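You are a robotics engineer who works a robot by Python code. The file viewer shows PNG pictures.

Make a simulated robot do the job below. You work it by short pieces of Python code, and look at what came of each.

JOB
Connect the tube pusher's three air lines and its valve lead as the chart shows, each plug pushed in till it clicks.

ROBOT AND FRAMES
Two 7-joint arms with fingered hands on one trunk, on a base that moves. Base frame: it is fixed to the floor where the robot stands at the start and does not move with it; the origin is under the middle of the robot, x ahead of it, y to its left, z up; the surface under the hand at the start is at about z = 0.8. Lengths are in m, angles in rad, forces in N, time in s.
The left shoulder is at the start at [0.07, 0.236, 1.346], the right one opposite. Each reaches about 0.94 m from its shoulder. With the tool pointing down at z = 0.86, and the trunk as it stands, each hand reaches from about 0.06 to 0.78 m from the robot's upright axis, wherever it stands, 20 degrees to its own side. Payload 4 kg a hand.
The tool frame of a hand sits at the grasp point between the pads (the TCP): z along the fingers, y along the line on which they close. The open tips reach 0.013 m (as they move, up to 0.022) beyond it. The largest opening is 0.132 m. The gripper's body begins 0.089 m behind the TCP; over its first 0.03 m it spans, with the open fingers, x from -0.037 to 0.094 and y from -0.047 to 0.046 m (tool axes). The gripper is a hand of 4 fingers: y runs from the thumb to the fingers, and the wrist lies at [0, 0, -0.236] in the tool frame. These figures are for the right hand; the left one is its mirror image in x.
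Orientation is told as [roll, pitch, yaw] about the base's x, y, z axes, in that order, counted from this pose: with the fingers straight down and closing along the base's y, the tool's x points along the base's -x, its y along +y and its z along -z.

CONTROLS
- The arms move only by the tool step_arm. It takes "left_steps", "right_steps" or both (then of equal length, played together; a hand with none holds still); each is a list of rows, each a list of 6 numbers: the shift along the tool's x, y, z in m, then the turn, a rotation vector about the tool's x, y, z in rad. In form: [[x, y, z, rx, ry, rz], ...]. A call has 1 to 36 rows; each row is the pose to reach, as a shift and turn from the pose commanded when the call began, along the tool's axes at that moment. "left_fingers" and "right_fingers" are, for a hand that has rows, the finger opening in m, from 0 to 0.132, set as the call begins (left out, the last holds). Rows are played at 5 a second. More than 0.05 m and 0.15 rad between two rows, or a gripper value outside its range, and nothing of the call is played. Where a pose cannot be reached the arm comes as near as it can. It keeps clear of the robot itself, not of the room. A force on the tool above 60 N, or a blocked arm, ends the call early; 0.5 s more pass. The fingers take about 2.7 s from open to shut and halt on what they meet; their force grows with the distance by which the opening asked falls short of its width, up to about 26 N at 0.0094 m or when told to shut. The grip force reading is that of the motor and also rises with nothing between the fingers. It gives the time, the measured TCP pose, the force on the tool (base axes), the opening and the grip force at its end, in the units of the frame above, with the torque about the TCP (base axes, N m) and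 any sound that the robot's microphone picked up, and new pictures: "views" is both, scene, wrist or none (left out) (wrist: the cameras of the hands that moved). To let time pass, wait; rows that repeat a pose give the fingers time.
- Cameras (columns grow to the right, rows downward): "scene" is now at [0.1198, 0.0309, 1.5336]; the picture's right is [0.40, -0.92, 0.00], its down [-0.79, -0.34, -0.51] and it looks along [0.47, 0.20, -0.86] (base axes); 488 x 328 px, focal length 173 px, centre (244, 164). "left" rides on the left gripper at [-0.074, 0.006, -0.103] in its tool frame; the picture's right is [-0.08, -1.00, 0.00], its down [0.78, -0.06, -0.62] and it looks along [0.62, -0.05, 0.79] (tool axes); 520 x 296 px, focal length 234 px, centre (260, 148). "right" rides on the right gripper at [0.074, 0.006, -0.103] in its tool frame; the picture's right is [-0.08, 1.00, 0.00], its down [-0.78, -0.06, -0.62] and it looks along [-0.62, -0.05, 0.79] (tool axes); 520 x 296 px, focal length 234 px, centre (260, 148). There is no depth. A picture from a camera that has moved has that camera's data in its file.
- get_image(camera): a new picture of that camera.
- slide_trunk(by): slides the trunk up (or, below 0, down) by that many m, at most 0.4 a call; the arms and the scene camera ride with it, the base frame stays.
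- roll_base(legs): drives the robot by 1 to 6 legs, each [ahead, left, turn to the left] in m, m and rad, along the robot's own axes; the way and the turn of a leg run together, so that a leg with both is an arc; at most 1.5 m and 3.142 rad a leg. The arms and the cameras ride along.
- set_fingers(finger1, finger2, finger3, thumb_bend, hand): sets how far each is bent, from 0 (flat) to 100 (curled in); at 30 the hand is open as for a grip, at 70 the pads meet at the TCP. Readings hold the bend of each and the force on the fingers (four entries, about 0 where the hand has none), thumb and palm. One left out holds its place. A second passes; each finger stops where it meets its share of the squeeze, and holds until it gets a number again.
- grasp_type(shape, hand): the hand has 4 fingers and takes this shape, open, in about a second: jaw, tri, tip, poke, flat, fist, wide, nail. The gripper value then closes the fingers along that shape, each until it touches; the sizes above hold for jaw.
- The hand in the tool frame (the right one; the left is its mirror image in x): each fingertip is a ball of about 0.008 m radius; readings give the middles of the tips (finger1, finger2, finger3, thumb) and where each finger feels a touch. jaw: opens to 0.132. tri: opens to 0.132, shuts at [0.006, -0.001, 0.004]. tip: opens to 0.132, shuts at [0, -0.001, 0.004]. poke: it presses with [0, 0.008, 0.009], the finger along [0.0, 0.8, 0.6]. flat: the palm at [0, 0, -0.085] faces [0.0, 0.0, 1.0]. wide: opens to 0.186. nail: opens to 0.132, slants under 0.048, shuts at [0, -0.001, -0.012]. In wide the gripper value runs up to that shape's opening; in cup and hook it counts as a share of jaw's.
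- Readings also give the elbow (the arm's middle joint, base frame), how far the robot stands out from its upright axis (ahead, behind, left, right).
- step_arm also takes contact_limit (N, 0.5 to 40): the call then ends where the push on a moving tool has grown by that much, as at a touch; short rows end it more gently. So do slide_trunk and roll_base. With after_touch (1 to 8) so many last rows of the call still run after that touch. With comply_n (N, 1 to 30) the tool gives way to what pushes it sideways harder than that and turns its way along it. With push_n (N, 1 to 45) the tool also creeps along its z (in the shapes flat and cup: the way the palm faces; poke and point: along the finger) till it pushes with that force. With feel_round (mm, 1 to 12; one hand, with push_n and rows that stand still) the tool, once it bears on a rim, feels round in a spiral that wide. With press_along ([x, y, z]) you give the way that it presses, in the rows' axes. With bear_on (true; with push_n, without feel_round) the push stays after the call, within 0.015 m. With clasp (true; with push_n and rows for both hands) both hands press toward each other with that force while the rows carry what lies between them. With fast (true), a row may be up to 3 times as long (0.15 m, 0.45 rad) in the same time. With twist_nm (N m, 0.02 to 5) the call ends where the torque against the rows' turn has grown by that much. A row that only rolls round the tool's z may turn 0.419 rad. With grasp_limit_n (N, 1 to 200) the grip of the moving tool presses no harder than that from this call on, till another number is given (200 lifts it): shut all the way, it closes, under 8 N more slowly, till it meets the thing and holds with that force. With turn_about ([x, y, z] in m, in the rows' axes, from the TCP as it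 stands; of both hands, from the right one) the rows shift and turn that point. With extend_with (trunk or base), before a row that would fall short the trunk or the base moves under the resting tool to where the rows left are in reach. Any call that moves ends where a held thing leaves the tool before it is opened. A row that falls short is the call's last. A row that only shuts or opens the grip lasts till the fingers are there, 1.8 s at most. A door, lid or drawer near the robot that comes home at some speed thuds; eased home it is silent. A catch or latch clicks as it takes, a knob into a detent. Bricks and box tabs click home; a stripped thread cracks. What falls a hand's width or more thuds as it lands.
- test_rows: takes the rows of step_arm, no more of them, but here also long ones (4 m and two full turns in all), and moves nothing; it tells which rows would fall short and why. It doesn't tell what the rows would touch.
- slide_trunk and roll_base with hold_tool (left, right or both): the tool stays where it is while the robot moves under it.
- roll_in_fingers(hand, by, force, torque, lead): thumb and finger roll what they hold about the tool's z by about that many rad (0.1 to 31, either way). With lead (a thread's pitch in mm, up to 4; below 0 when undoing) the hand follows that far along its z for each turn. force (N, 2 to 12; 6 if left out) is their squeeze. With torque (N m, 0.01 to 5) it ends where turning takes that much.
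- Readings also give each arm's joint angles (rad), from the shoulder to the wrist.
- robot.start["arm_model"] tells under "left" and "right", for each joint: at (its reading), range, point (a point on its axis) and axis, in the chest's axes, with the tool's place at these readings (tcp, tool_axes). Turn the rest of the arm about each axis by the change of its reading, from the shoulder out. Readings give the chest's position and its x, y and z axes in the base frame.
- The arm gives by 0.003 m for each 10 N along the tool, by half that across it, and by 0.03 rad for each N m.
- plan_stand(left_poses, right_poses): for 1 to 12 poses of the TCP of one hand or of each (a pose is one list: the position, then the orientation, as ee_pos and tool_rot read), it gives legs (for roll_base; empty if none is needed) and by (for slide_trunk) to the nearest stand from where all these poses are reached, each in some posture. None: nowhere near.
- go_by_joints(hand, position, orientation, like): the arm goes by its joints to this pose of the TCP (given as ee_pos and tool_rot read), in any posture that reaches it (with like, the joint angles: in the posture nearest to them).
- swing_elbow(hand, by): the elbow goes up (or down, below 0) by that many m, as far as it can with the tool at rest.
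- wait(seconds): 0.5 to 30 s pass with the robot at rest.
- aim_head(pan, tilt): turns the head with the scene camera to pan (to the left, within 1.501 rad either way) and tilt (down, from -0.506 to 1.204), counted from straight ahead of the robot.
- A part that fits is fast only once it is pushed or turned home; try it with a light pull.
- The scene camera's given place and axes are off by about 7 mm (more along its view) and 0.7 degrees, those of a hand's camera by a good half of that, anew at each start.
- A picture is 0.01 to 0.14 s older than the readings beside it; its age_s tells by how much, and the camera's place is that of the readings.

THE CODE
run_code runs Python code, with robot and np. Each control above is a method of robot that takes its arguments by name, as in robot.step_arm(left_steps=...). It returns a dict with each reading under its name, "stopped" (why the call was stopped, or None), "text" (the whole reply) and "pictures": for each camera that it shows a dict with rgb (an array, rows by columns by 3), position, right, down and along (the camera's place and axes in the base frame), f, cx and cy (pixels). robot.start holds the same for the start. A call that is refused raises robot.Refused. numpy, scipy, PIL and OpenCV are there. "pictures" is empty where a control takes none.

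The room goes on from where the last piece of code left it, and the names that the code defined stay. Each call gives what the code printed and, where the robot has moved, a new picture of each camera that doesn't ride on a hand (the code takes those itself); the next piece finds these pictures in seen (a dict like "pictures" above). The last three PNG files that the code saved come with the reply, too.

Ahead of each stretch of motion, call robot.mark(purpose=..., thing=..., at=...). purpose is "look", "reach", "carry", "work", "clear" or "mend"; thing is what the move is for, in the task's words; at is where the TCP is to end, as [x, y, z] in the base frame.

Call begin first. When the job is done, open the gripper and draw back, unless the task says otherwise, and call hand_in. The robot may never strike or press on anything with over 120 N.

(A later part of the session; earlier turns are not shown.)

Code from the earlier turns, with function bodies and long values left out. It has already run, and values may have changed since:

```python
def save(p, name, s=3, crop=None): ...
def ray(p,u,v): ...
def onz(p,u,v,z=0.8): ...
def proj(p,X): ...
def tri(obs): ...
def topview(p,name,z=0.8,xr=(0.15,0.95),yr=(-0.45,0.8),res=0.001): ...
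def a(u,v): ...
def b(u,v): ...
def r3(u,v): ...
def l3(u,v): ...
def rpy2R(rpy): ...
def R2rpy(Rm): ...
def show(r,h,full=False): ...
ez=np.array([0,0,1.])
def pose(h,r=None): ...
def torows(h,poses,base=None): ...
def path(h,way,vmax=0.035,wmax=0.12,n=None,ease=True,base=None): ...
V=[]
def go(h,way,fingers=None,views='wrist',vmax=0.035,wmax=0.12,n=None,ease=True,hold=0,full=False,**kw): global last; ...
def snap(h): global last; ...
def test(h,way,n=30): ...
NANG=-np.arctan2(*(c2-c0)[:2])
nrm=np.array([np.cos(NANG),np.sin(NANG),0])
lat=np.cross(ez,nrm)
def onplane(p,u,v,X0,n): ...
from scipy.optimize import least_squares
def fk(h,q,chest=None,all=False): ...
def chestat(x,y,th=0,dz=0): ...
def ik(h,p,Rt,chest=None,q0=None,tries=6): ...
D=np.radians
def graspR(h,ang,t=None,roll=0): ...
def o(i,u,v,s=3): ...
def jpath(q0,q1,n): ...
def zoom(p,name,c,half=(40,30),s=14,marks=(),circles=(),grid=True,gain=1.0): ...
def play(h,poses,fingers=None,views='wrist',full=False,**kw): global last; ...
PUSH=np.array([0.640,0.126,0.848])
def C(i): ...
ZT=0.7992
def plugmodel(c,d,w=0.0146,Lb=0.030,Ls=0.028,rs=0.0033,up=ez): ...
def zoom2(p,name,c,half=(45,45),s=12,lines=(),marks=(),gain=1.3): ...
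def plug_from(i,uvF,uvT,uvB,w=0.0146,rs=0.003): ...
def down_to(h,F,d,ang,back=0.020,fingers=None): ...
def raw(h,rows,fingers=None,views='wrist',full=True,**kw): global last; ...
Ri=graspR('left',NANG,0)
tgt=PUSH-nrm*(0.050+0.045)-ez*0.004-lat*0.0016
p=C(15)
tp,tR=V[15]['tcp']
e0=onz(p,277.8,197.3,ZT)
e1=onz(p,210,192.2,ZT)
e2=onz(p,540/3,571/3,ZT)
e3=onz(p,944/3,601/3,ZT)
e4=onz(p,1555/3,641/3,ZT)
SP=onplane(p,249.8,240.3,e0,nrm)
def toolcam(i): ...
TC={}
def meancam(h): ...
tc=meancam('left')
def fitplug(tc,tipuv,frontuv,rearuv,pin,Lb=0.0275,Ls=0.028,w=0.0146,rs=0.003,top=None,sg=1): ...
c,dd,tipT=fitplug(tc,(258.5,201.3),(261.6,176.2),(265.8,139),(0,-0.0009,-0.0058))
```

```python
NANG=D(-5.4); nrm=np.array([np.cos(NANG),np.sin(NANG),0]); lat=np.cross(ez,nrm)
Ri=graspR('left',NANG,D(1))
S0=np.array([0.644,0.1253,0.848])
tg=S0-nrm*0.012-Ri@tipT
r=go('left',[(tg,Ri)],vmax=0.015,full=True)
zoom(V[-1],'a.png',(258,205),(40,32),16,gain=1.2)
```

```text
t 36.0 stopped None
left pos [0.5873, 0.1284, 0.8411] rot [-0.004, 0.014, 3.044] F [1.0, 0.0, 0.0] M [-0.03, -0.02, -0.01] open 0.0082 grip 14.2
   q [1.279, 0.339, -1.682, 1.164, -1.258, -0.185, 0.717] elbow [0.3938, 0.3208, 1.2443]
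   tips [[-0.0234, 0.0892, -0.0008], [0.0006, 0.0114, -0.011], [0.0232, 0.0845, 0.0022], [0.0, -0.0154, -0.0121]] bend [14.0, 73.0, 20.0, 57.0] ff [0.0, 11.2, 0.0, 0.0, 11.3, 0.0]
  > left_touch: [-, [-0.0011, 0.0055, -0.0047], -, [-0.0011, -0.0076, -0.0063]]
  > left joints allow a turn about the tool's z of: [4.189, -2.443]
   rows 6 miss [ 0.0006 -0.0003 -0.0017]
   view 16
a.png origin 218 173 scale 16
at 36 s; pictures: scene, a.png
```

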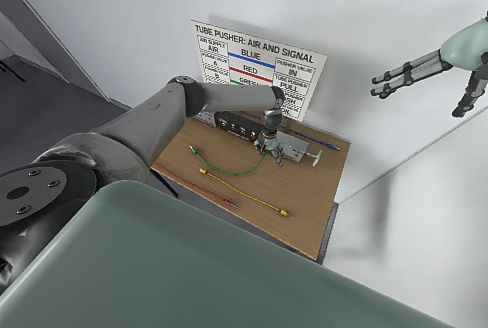

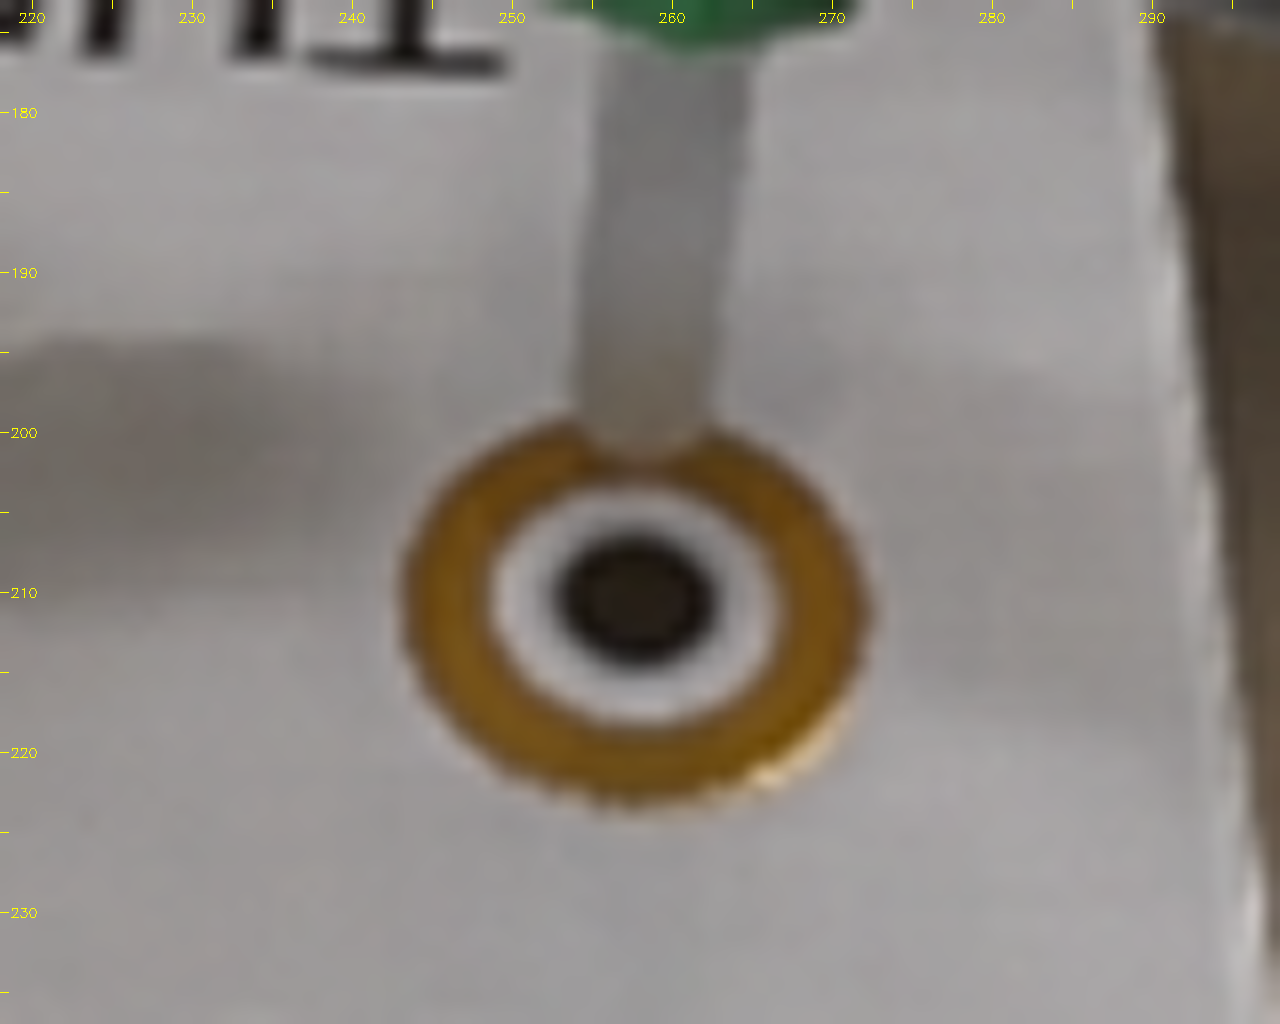

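```python
print(tri([(C(15),249.8,240.3),(C(16),257.8,210.5)]))
def sock_rel(i,uv,wpx,tipT,dia=0.0208):
    p=C(i); tp,tR=V[i]['tcp']; tc=TC[V[i]['h']]
    dep=dia*p['f']/wpx
    Xt=tc['position']+dep*(tc['along']+tc['right']*(uv[0]-p['cx'])/p['f']+tc['down']*(uv[1]-p['cy'])/p['f'])
    X=tp+tR@Xt; e=tR@(Xt-tipT)
    print('socket',X,'from tip: ahead %.4f left %.4f up %.4f'%(e@nrm,e@lat,e[2])); return X,e
sock_rel(15,(249.8,240.3),24.8,tipT)
for dia in (0.020,0.0208,0.0216): sock_rel(16,(257.8,210.5),29.5,tipT,dia)
save(V[16],'a.png',3)
```

```text
(array([0.6466, 0.1246, 0.8468]), [array([-0.6, -0.1]), array([0.7, 0.1])])
socket [0.6471 0.1251 0.8468] from tip: ahead 0.0599 left -0.0019 up -0.0040
socket [0.6413 0.1253 0.8503] from tip: ahead 0.0087 left 0.0001 up 0.0041
socket [0.6466 0.1251 0.8464] from tip: ahead 0.0140 left 0.0005 up 0.0003
socket [0.6519 0.125  0.8426] from tip: ahead 0.0193 left 0.0008 up -0.0036
at 36 s; pictures: a.png
```

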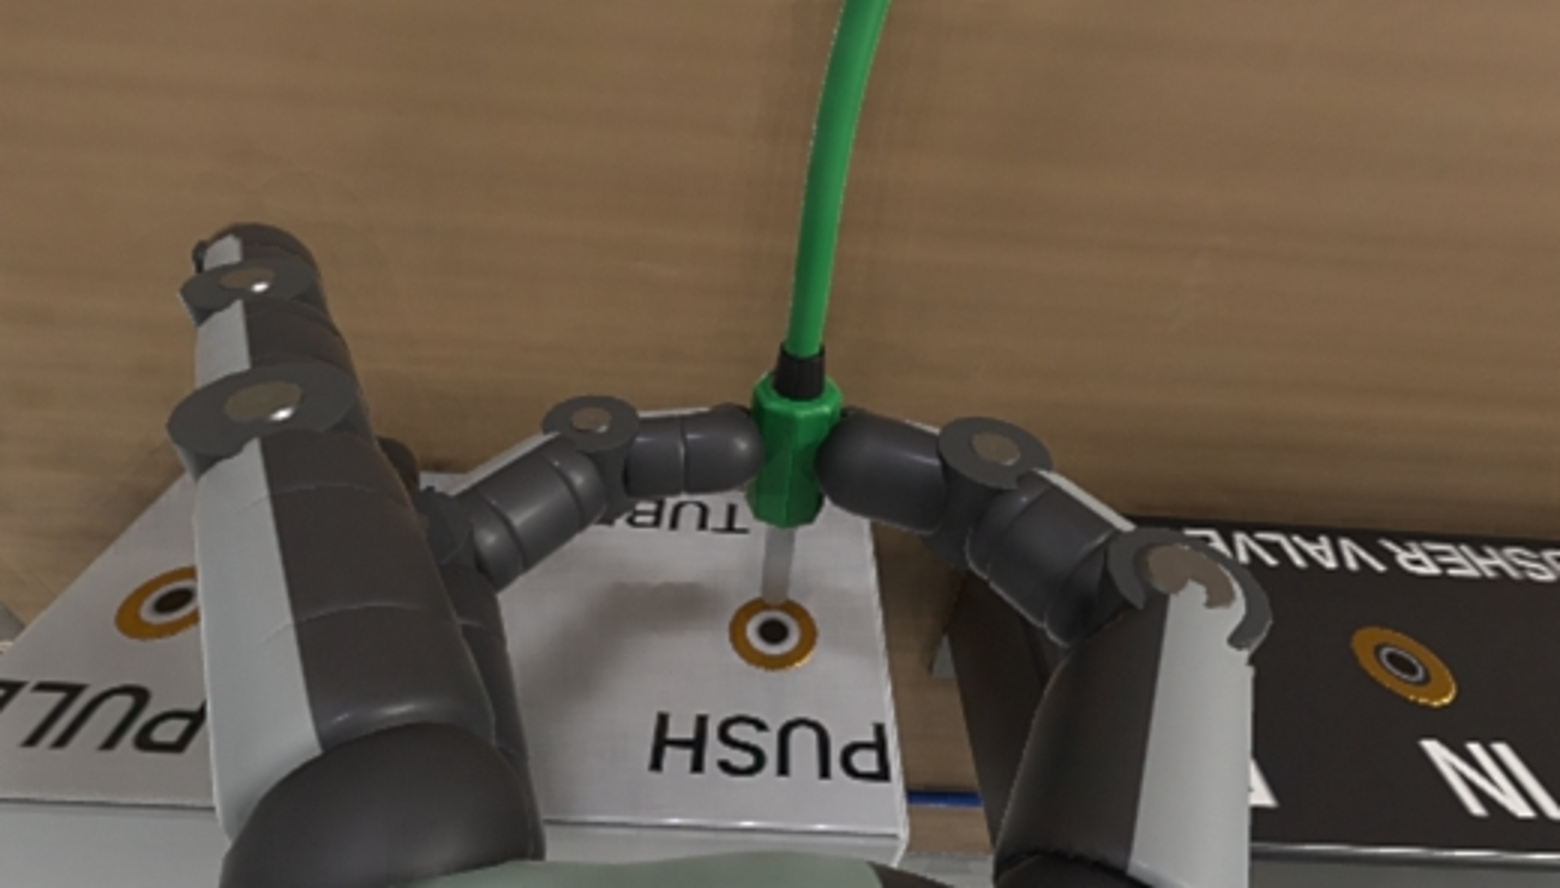

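```python
robot.mark(purpose='work',thing='push green plug into TUBE PUSHER PUSH',at=[0.622,0.126,0.841])
def feed(h,dist,side=(0,0),step=0.002,lim=3,first=0.004,Rt=None,**kw):
    p0,R_=pose(h); Rt=R_ if Rt is None else Rt
    xs=list(np.arange(step,dist,step))+[dist]
    ps=[(p0+nrm*x+(lat*side[0]+ez*side[1])*min(1,x/first),Rt) for x in xs]
    r=play(h,ps,contact_limit=lim,full=True,**kw)
    print('   went',(pose(h)[0]-p0)@nrm,'F along',np.array(r[h+'_wrist_force'])@nrm, 'sound',r.get('sound'))
    return r
r=feed('left',0.021,(0.0005,0.0003))
zoom(V[-1],'a.png',(258,185),(45,45),12,gain=1.2)
```

```text
t 38.8 stopped stopped in row 11 (left hand): the force on the tool changed by as much as was asked; the commanded pose now lies on the row's line, as far along as the tool got
left pos [0.607, 0.1277, 0.8418] rot [-0.004, 0.016, 3.046] F [-0.8, -0.2, 1.4] M [0.0, -0.05, 0.0] open 0.0081 grip 14.2
   q [1.288, 0.291, -1.688, 1.058, -1.251, -0.154, 0.661] elbow [0.398, 0.3085, 1.2471]
   tips [[-0.0234, 0.0892, -0.0008], [0.0006, 0.0114, -0.011], [0.0232, 0.0845, 0.0022], [0.0, -0.0154, -0.0121]] bend [14.0, 73.0, 20.0, 57.0] ff [0.1, 11.6, 0.0, 0.0, 12.0, 0.0]
  > left_touch: [-, [-0.0018, 0.0058, -0.0051], -, [-0.0039, -0.0081, -0.0051]]
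  > left joints allow a turn about the tool's z of: [4.189, -2.618]
  > stopped in row 11 (left hand): the force on the tool changed by as much as was asked; the commanded pose now lies on the row's line, as far along as the tool got
   rows 11 miss [-0.0013  0.0008  0.0004]
   view 17
   went 0.01967844652200357 F along -0.7776279090187611 sound None
a.png origin 213 140 scale 12
at 39 s; pictures: scene, a.png
```

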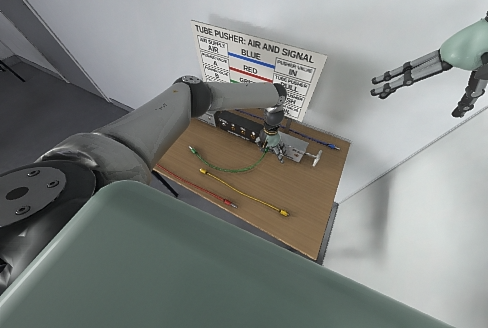

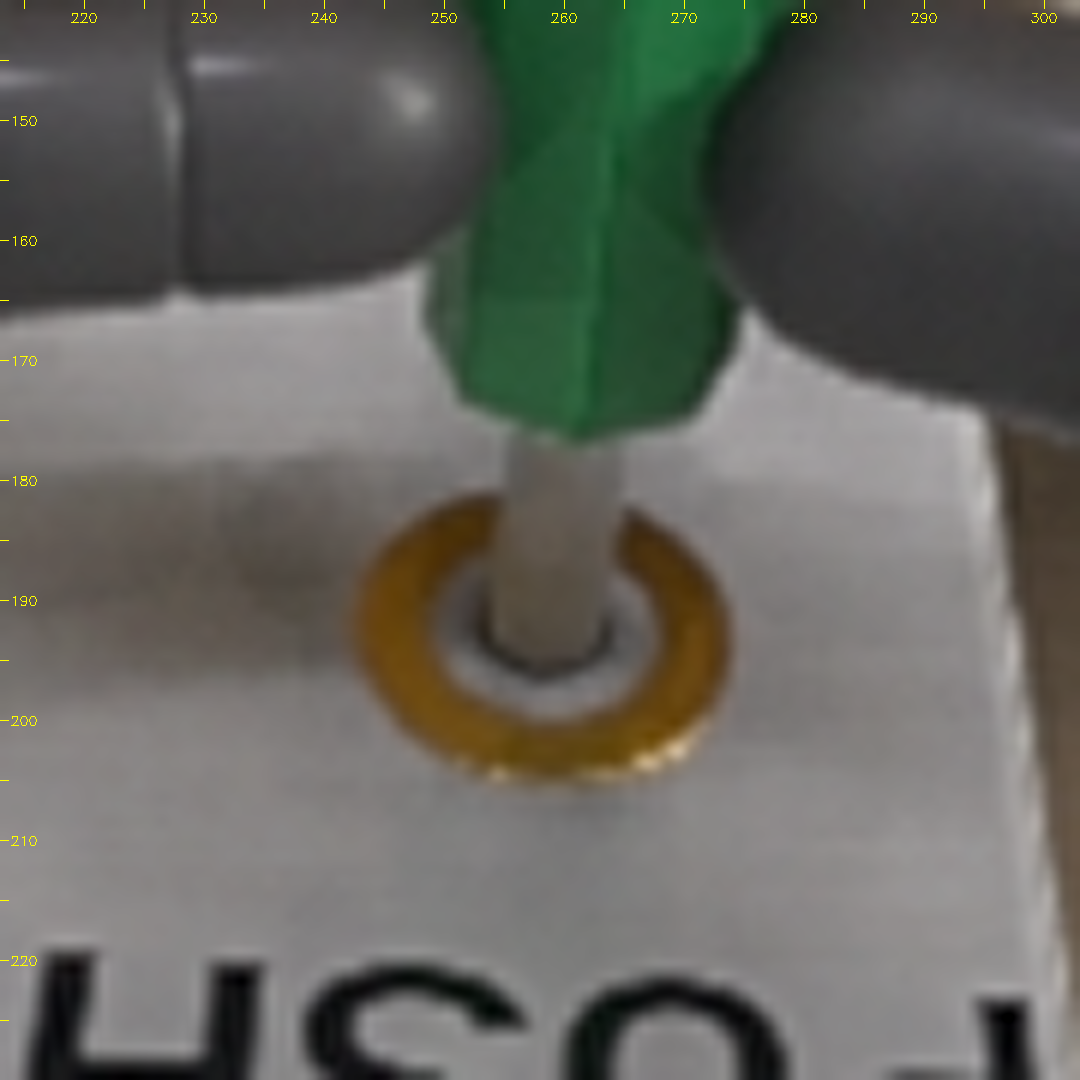

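```python
r=feed('left',0.011,(0.0,0.0006),step=0.0015,lim=12,fingers=0.0,grasp_limit_n=20)
zoom(V[-1],'a.png',(258,170),(45,45),12,gain=1.2)
```

```text
t 40.7 stopped None
left pos [0.6123, 0.1272, 0.8425] rot [-0.004, 0.014, 3.044] F [-8.8, 1.9, 2.4] M [-0.05, -0.15, -0.03] open 0.0066 grip 20.5
   q [1.293, 0.262, -1.693, 0.991, -1.25, -0.133, 0.628] elbow [0.3973, 0.2955, 1.2478]
   tips [[-0.0234, 0.0892, -0.0008], [-0.0004, 0.0114, -0.0111], [0.0234, 0.0781, 0.0041], [-0.0001, -0.0138, -0.0126]] bend [14.0, 73.0, 26.0, 88.0] ff [0.0, 18.1, 1.7, 0.0, 20.0, 0.0]
  > left_touch: [-, [-0.0019, 0.0059, -0.0051], [0.0321, 0.0571, -0.0501], [-0.0012, -0.0085, -0.0059]]
  > left joints allow a turn about the tool's z of: [4.014, -2.618]
   rows 8 miss [-0.0057  0.0005  0.0001]
   view 18
   went 0.005323532569055552 F along -8.939751083812281 sound None
a.png origin 213 125 scale 12
at 41 s; pictures: scene, a.png
```

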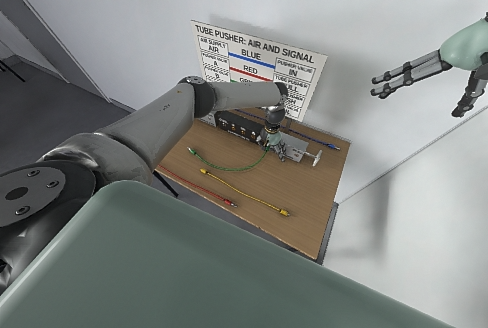

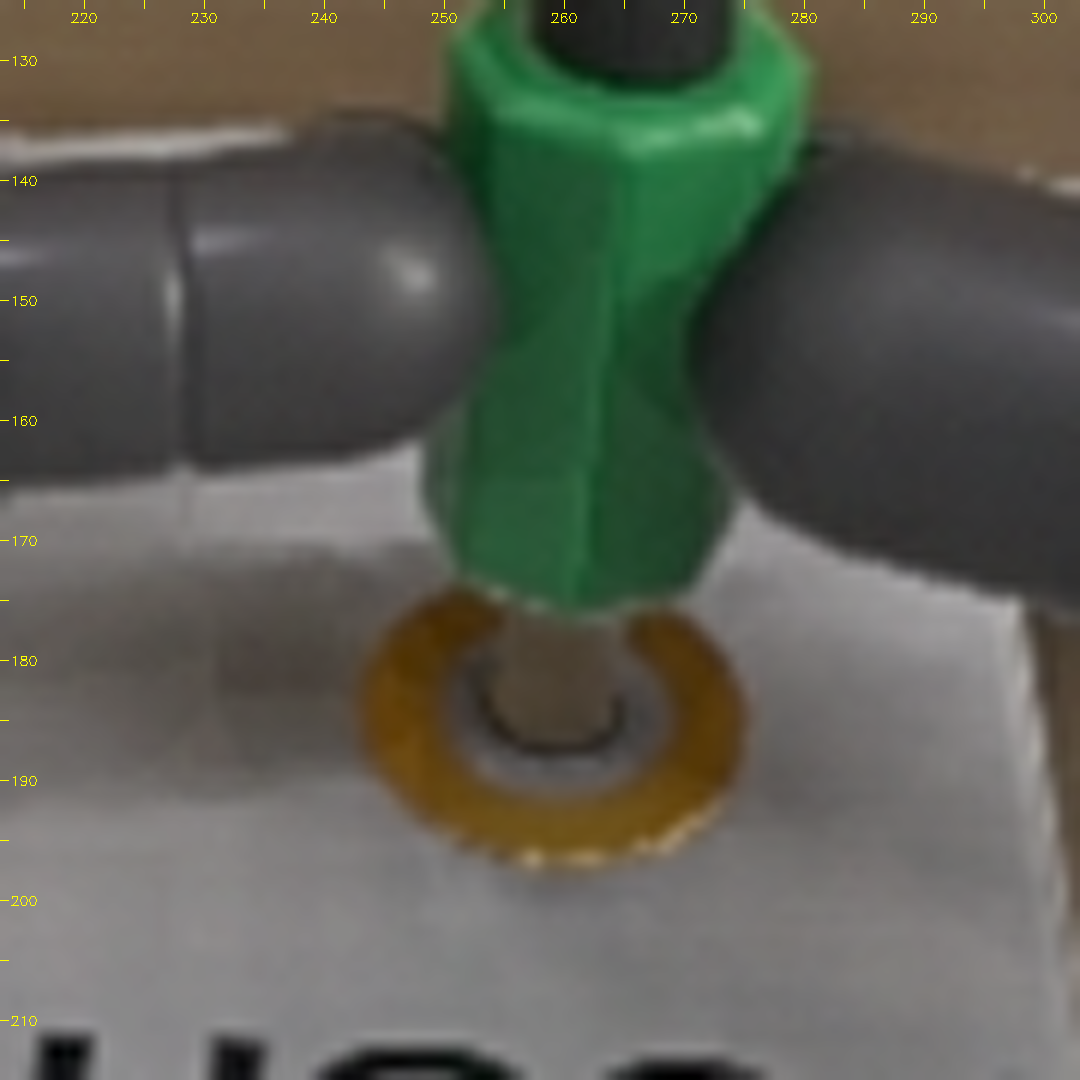

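```python
rows=[[0.001*k,0,0,0,D(5)*min(1,k/4),D(2)*min(1,k/4)] for k in range(1,7)]
r=raw('left',rows,turn_about=[0.005,-0.001,-0.005],contact_limit=12)
print(r.get('sound'))
zoom(V[-1],'a.png',(258,170),(45,45),12,gain=1.2)
```

```text
t 42.1 stopped None
left pos [0.6166, 0.127, 0.8437] rot [0.001, 0.093, 3.009] F [-15.7, 2.6, 4.4] M [-0.02, -0.05, 0.06] open 0.0069 grip 20.2
   q [1.285, 0.323, -1.693, 1.11, -1.183, -0.206, 0.635] elbow [0.3942, 0.3165, 1.2449]
   tips [[-0.0234, 0.0892, -0.0008], [-0.0004, 0.0114, -0.0111], [0.0234, 0.0781, 0.0041], [-0.0001, -0.0138, -0.0126]] bend [14.0, 73.0, 26.0, 88.0] ff [0.1, 20.0, 0.3, 0.0, 21.3, 0.0]
  > left_touch: [-, [-0.0009, 0.0057, -0.0056], -, [0.0027, -0.0081, -0.0076]]
  > left joints allow a turn about the tool's z of: [4.014, -2.793]
   view 19
None
a.png origin 213 125 scale 12
at 42 s; pictures: scene, a.png
```

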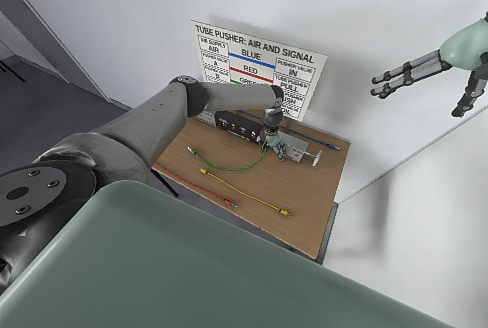

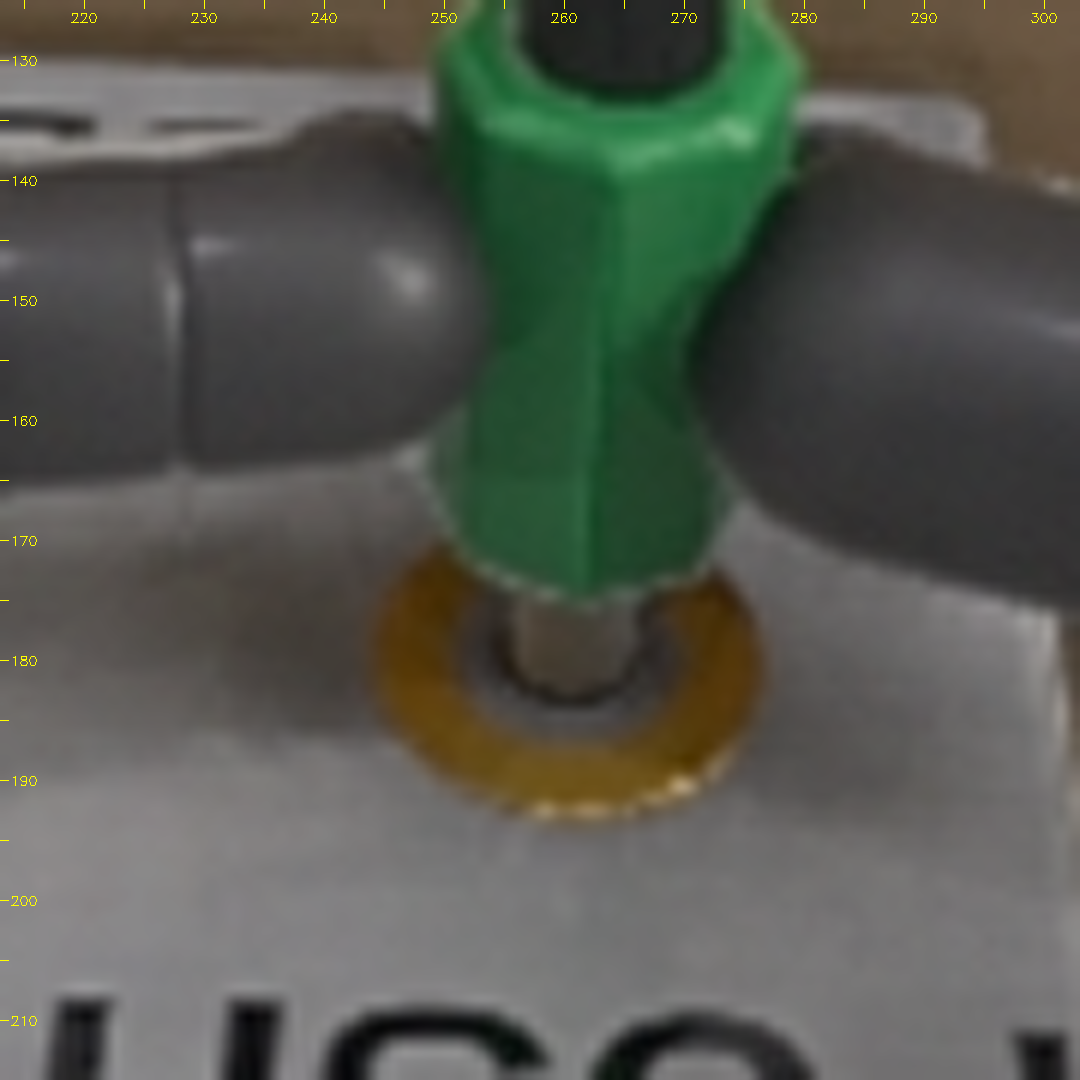

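```python
r=feed('left',0.006,(0.0003,0.001),step=0.001,lim=10,fingers=0.0,grasp_limit_n=26)
print(r['text'][-400:])
zoom(V[-1],'a.png',(258,170),(45,45),12,gain=1.2)
```

```text
t 43.7 stopped None
left pos [0.6181, 0.1272, 0.8419] rot [-0.004, 0.089, 2.998] F [-22.8, 4.3, 3.6] M [-0.05, -0.11, -0.27] open 0.007 grip 25.8
   q [1.286, 0.311, -1.696, 1.08, -1.183, -0.194, 0.609] elbow [0.3937, 0.3124, 1.248]
   tips [[-0.0234, 0.0892, -0.0008], [0.0, 0.0128, -0.0118], [0.0234, 0.0781, 0.0041], [-0.0001, -0.0138, -0.0126]] bend [14.0, 73.0, 26.0, 89.0] ff [0.0, 25.4, 6.1, 0.0, 26.9, 0.0]
  > left_touch: [-, [-0.0017, 0.0063, -0.0062], [0.0294, 0.0775, 0.0038], [0.0028, -0.008, -0.0067]]
  > left joints allow a turn about the tool's z of: [4.014, -5.76]
   rows 6 miss [-0.0045  0.0005 -0.0028]
   view 20
   went 0.0014745212842408625 F along -23.103478540219836 sound None
.86, 0.96]
right_elbow: [0.2933, -0.3312, 1.5951]
left joints allow a turn about the tool's z of: [4.014, -5.76]
trunk travel left (down, up): [-0.824, 0.116]
robot x, y, heading: [-0.0014, 0.0013, 0.001]
stands out: [0.659, 0.288, 0.388, 0.415]
chest position: [0.0009, -0.0, 1.3445]
chest axes: [[1.0, 0.0001, -0.0006], [-0.0001, 1.0, -0.0003], [0.0006, 0.0003, 1.0]]
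head pan, tilt: [0.407, 1.033]
a.png origin 213 125 scale 12
at 44 s; pictures: scene, a.png
```

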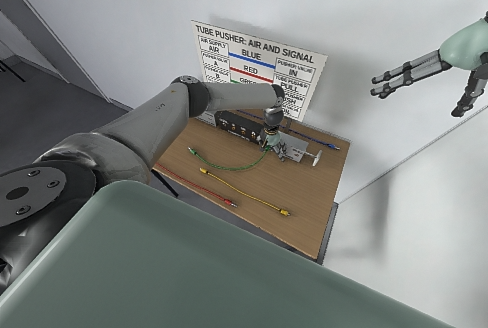

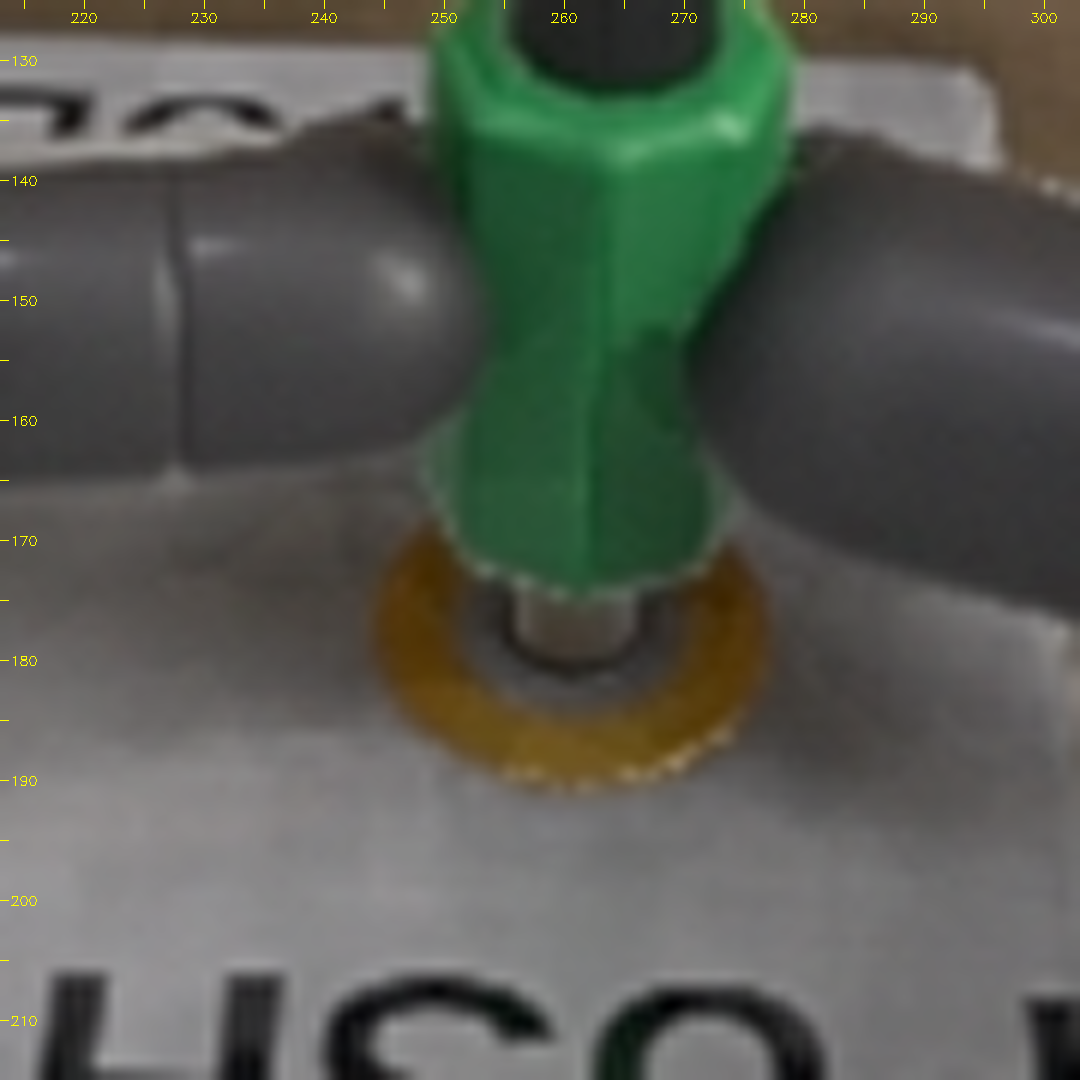

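```python
tp,tR=pose('left')
back=tR.T@(-nrm)
r=raw('left',[np.r_[back*x,0,0,0] for x in (0.005,0.009,0.0115)])
zoom(V[-1],'a.png',(258,170),(45,45),12,gain=1.2)
```

```text
t 44.7 stopped None
left pos [0.6176, 0.1269, 0.8422] rot [-0.004, 0.099, 3.0] F [1.5, 3.3, -0.2] M [0.07, 0.06, -0.19] open 0.0068 grip 25.6
   q [1.285, 0.332, -1.689, 1.131, -1.182, -0.218, 0.635] elbow [0.3958, 0.3193, 1.2454]
   tips [[-0.0234, 0.0892, -0.0008], [0.0006, 0.0113, -0.0114], [0.0234, 0.0781, 0.0041], [-0.0001, -0.0138, -0.0126]] bend [14.0, 73.0, 26.0, 89.0] ff [0.0, 24.6, 4.4, 0.0, 27.2, 0.0]
  > left_touch: [-, [-0.0005, 0.0062, -0.0068], [0.0289, 0.0765, 0.0049], [0.0031, -0.0077, -0.0069]]
  > left joints allow a turn about the tool's z of: [4.189, -2.793]
   view 21
a.png origin 213 125 scale 12
at 45 s; pictures: scene, a.png
```

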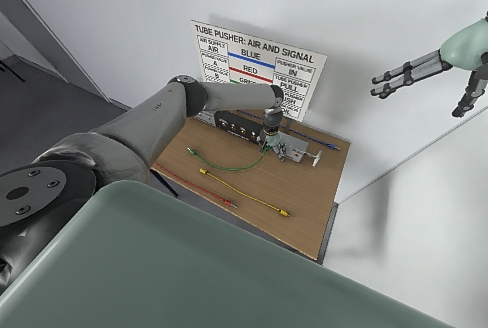

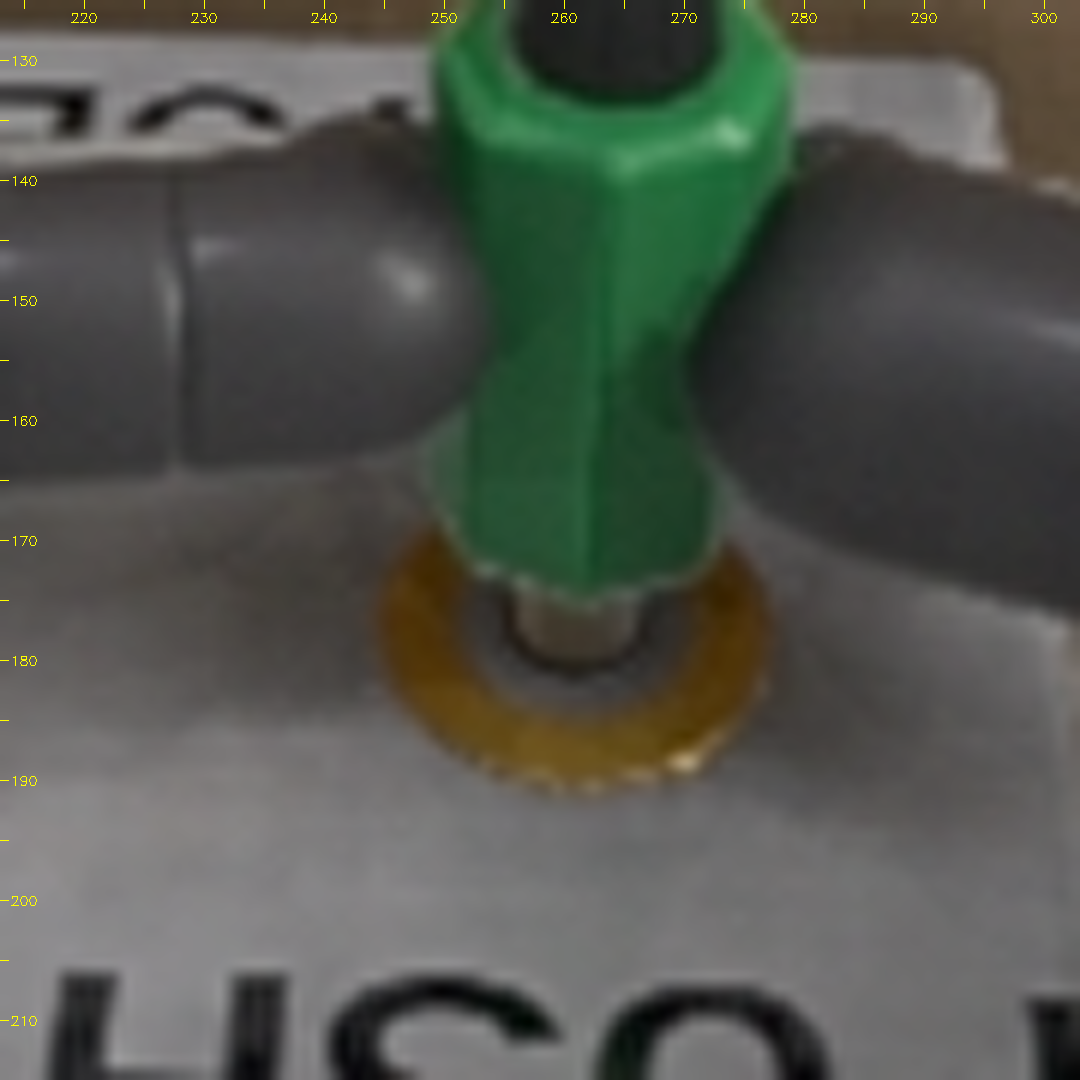

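```python
tp,tR=pose('left')
def rel(h,ds,rots=None):
    tp,tR=pose(h); rots=rots or [np.zeros(3)]*len(ds)
    return [np.r_[tR.T@(nrm*a+lat*b+ez*c),rv] for (a,b,c),rv in zip(ds,rots)]
rows=rel('left',[(0,0.0005,0),(0,0.0005,0),(-0.004,0.001,0),(-0.012,0.001,-0.001),(-0.018,0.001,-0.0015)],[np.array([0,0,-D(2)*s]) for s in (0,0,0.3,0.7,1)])
r=raw('left',rows,fingers=0.022)
zoom(V[-1],'a.png',(262,165),(55,45),12,gain=1.2)
```

```text
t 47.2 stopped None
left pos [0.5997, 0.1285, 0.841] rot [0.004, 0.108, 3.045] F [-0.2, 0.6, 0.3] M [0.0, -0.03, 0.01] open 0.0225 grip 0.0
   q [1.265, 0.384, -1.67, 1.239, -1.187, -0.269, 0.724] elbow [0.387, 0.3355, 1.2431]
   tips [[-0.0231, 0.1012, -0.011], [-0.0002, 0.019, -0.0106], [0.0231, 0.1023, -0.0119], [0.0001, -0.0217, -0.0124]] bend [2.0, 69.0, 1.0, 52.0] ff [0.0, 0.0, 0.1, 0.1, 0.1, 0.0]
  > left joints allow a turn about the tool's z of: [4.189, -2.443]
   view 22
a.png origin 207 120 scale 12
at 47 s; pictures: scene, a.png
```

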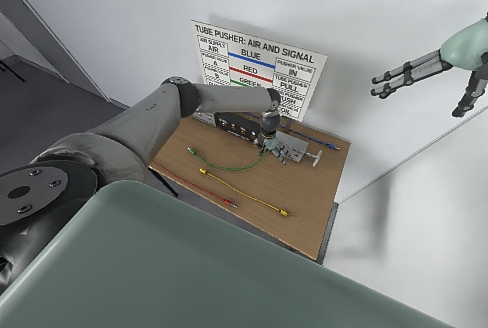

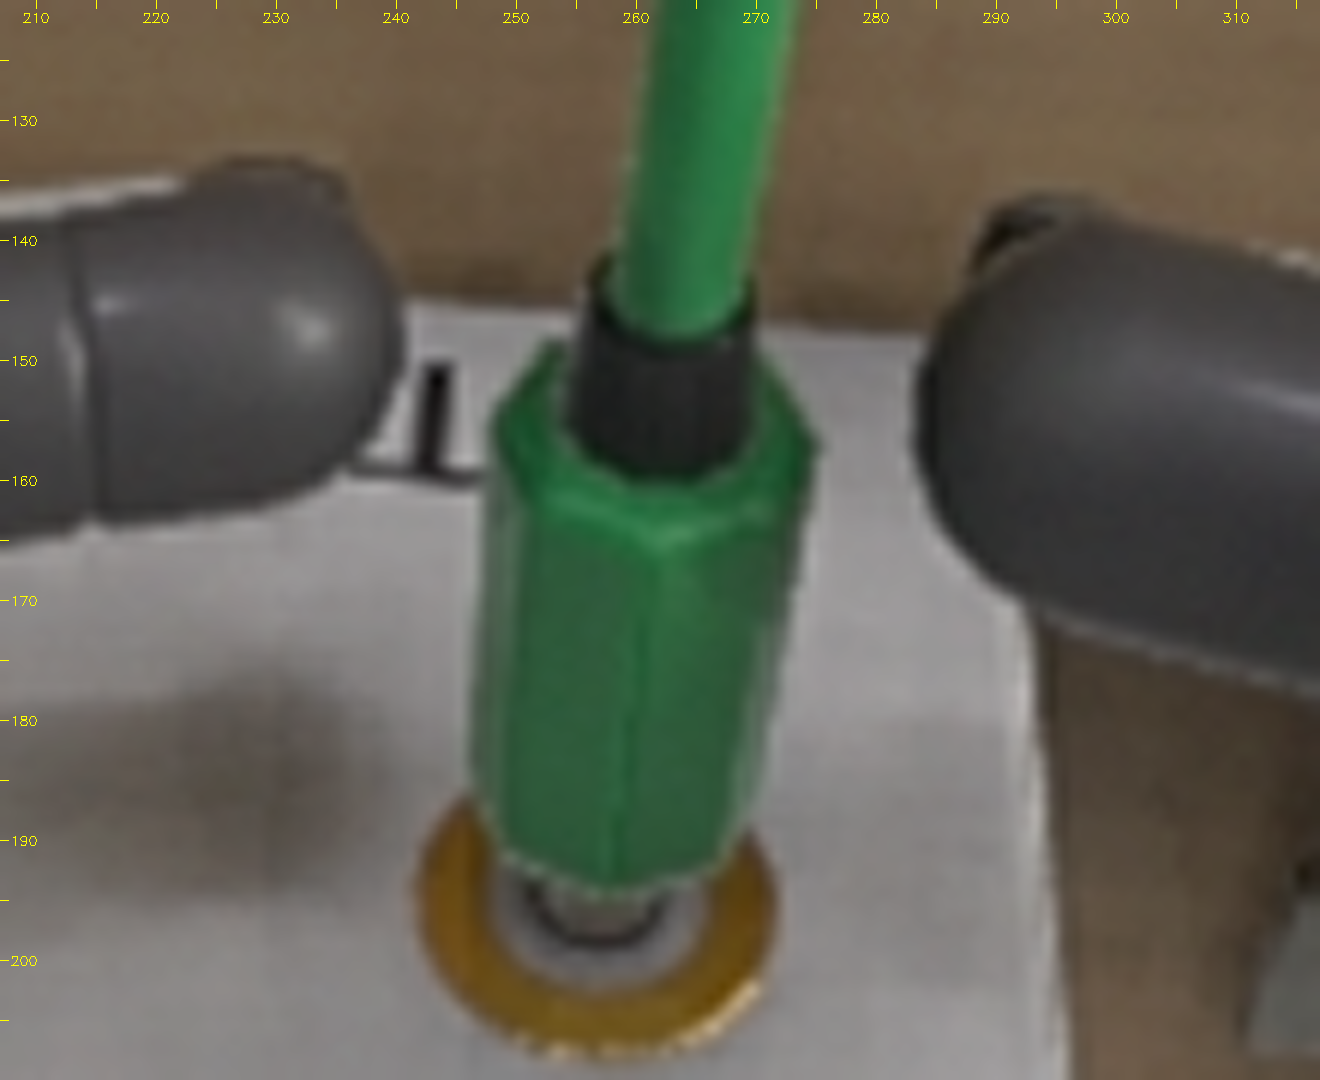

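```python
r=raw('left',[[0]*6],fingers=0.0,grasp_limit_n=18)
zoom(V[-1],'b.png',(262,165),(55,45),10,gain=1.2)
r=feed('left',0.016,(0,0),step=0.002,lim=24)
print(r['text'][-300:])
zoom(V[-1],'a.png',(262,165),(55,45),12,gain=1.2)
```

```text
t 48.9 stopped None
left pos [0.6005, 0.129, 0.8405] rot [0.003, 0.107, 3.045] F [-1.1, -1.6, -0.7] M [0.01, -0.02, 0.05] open 0.0024 grip 17.4
   q [1.265, 0.384, -1.672, 1.239, -1.187, -0.269, 0.724] elbow [0.387, 0.3355, 1.2431]
   tips [[-0.0231, 0.0934, -0.0038], [-0.0002, 0.0084, -0.0105], [0.023, 0.0945, -0.0048], [0.0006, -0.0121, -0.0133]] bend [11.0, 75.0, 10.0, 89.0] ff [0.0, 12.2, 0.0, 0.0, 13.2, 0.0]
  > left_touch: [-, [0.0005, 0.0022, -0.0088], -, [0.003, -0.006, -0.0085]]
  > left joints allow a turn about the tool's z of: [4.189, -2.443]
   view 23
b.png origin 207 120 scale 10
t 51.1 stopped stopped in row 8 (left hand): the force on the tool changed by as much as was asked; the commanded pose now lies on the row's line, as far along as the tool got
left pos [0.6043, 0.1283, 0.8401] rot [0.001, 0.103, 3.045] F [2.0, -0.8, 1.0] M [-0.01, 0.06, 0.02] open 0.0024 grip 18.2
   q [1.265, 0.37, -1.669, 1.208, -1.192, -0.26, 0.709] elbow [0.3909, 0.3322, 1.2404]
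   tips [[-0.0229, 0.0772, 0.0032], [-0.0002, 0.0084, -0.0105], [0.0227, 0.0779, 0.0028], [0.0006, -0.0121, -0.0133]] bend [27.0, 75.0, 26.0, 90.0] ff [0.1, 13.9, 0.0, 0.0, 11.9, 0.1]
  > left_touch: [-, [0.0007, 0.0037, -0.009], -, [0.0011, -0.0052, -0.0096]]
  > left joints allow a turn about the tool's z of: [4.189, -2.618]
  > stopped in row 8 (left hand): the force on the tool changed by as much as was asked; the commanded pose now lies on the row's line, as far along as the tool got
   rows 8 miss [-0.0121  0.0008 -0.0004]
   view 24
   went 0.0038490112848145793 F along 2.0664105798609715 sound None
0.006, -0.0006, 1.3448]
chest axes: [[1.0, -0.0005, -0.0042], [0.0005, 1.0, 0.0002], [0.0042, -0.0002, 1.0]]
head pan, tilt: [0.407, 1.033]
stopped in row 8 (left hand): the force on the tool changed by as much as was asked; the commanded pose now lies on the row's line, as far along as the tool got
a.png origin 207 120 scale 12
at 51 s; pictures: scene, b.png, a.png
```

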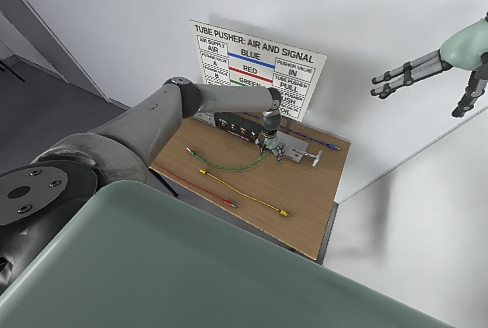

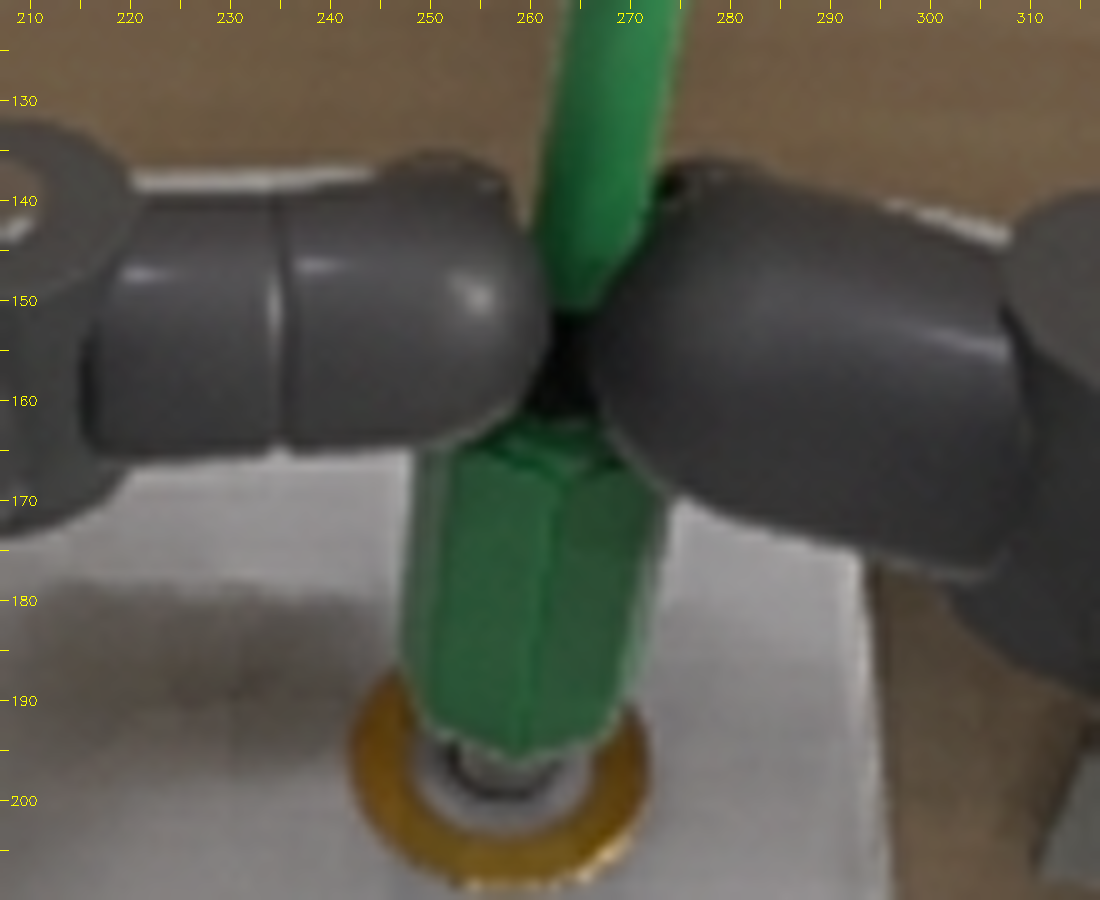

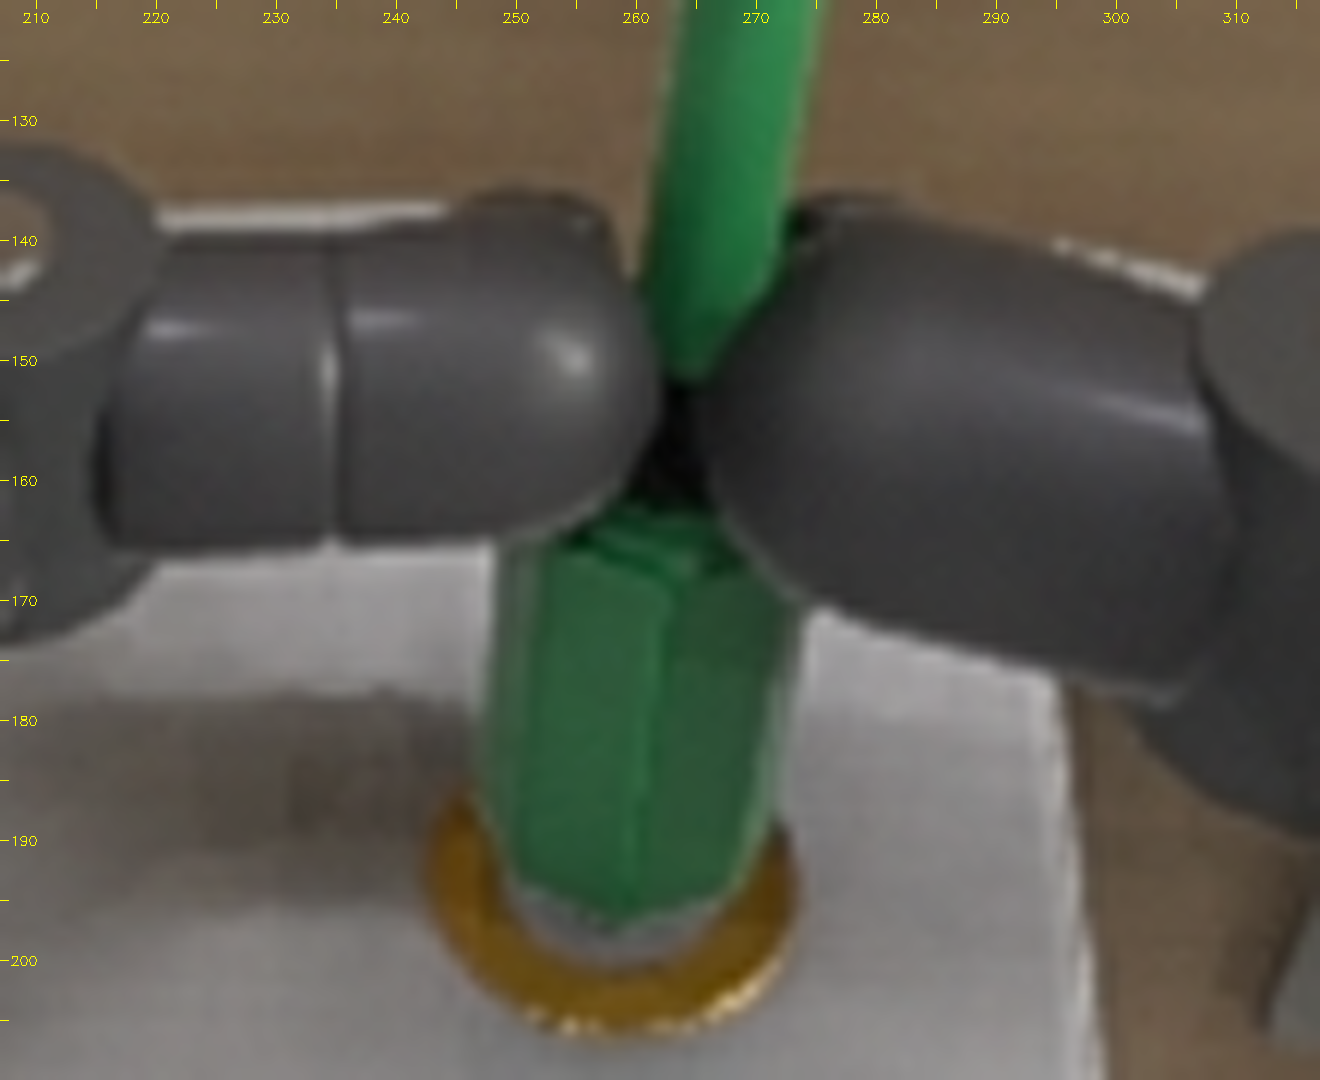

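```python
print(r['text'])
for i in (22,24): 
    pass
print(sock_rel(22,(256.8,195.3),30.3,np.zeros(3)), sock_rel(24,(258.1,192.9),31.4,np.zeros(3)))
```

```text
time: 51.1
left_ee_pos: [0.6043, 0.1283, 0.8401]
left_tool_rot: [0.001, 0.103, 3.045]
left_wrist_force: [2.0, -0.8, 1.0]
left_moment: [-0.01, 0.06, 0.02]
left_opening: 0.0024
left_finger_force: 18.2
left_shape: nail
left_bend: [27.0, 75.0, 26.0, 90.0]
left_finger forces: [0.1, 13.9, 0.0, 0.0, 11.9, 0.1]
left_fingertips: [[-0.0229, 0.0772, 0.0032], [-0.0002, 0.0084, -0.0105], [0.0227, 0.0779, 0.0028], [0.0006, -0.0121, -0.0133]]
left_touch: [-, [0.0007, 0.0037, -0.009], -, [0.0011, -0.0052, -0.0096]]
left_joint angles: [1.265, 0.37, -1.669, 1.208, -1.192, -0.26, 0.709]
left_elbow: [0.3909, 0.3322, 1.2404]
right_ee_pos: [0.5705, -0.2031, 1.2699]
right_tool_rot: [-0.004, 0.002, -0.001]
right_wrist_force: [-0.1, -0.5, 0.4]
right_moment: [0.0, -0.02, -0.01]
right_opening: 0.132
right_finger_force: 0.1
right_shape: tip
right_bend: [1.0, 30.0, 1.0, 30.0]
right_finger forces: [0.0, 0.0, 0.1, 0.0, 0.1, 0.1]
right_fingertips: [[0.0229, 0.1016, -0.0107], [0.0004, 0.0741, 0.0051], [-0.0232, 0.1019, -0.0107], [0.0007, -0.076, 0.004]]
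right_joint angles: [2.491, 0.349, -2.377, 1.525, -1.236, 0.857, 0.965]
right_elbow: [0.2891, -0.3348, 1.5973]
left joints allow a turn about the tool's z of: [4.189, -2.618]
trunk travel left (down, up): [-0.824, 0.116]
robot x, y, heading: [0.002, -0.0002, -0.003]
stands out: [0.646, 0.288, 0.407, 0.417]
chest position: [0.006, -0.0006, 1.3448]
chest axes: [[1.0, -0.0005, -0.0042], [0.0005, 1.0, 0.0002], [0.0042, -0.0002, 1.0]]
head pan, tilt: [0.407, 1.033]
stopped in row 8 (left hand): the force on the tool changed by as much as was asked; the commanded pose now lies on the row's line, as far along as the tool got
socket [0.6469 0.1249 0.8469] from tip: ahead 0.0473 left 0.0009 up 0.0059
socket [0.6456 0.1258 0.8479] from tip: ahead 0.0414 left 0.0014 up 0.0078
(array([0.6469, 0.1249, 0.8469]), array([ 0.0472, -0.0036,  0.0059])) (array([0.6456, 0.1258, 0.8479]), array([ 0.0413, -0.0025,  0.0078]))
at 51 s; pictures: none, as the robot has not moved
```

```python
r=raw('left',rel('left',[(x,0,0) for x in (0.004,0.008,0.011,0.013,0.015,0.017)]),fingers=0.0,grasp_limit_n=26)
print([k for k in r if k not in robot.start])
zoom(V[-1],'a.png',(262,165),(55,45),12,gain=1.2)
```

```text
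t 52.5 stopped None
left pos [0.6119, 0.1283, 0.8405] rot [0.001, 0.094, 3.044] F [-20.3, 1.2, 3.6] M [0.01, -0.11, 0.12] open 0.0015 grip 26.5
   q [1.269, 0.337, -1.672, 1.134, -1.19, -0.232, 0.668] elbow [0.3921, 0.3219, 1.2395]
   tips [[-0.0229, 0.0772, 0.0032], [-0.0002, 0.0084, -0.0105], [0.0227, 0.0779, 0.0028], [0.0, -0.0105, -0.0135]] bend [27.0, 75.0, 26.0, 90.0] ff [0.0, 20.8, 0.0, 0.1, 32.6, 0.0]
  > left_touch: [-, [0.0006, 0.0033, -0.0087], -, [0.0027, -0.0054, -0.0071]]
  > left joints allow a turn about the tool's z of: [4.189, -5.76]
  > heard: snap
   view 25
['left_touch', "left joints allow a turn about the tool's z of", 'heard']
a.png origin 207 120 scale 12
at 53 s; pictures: scene, a.png
```

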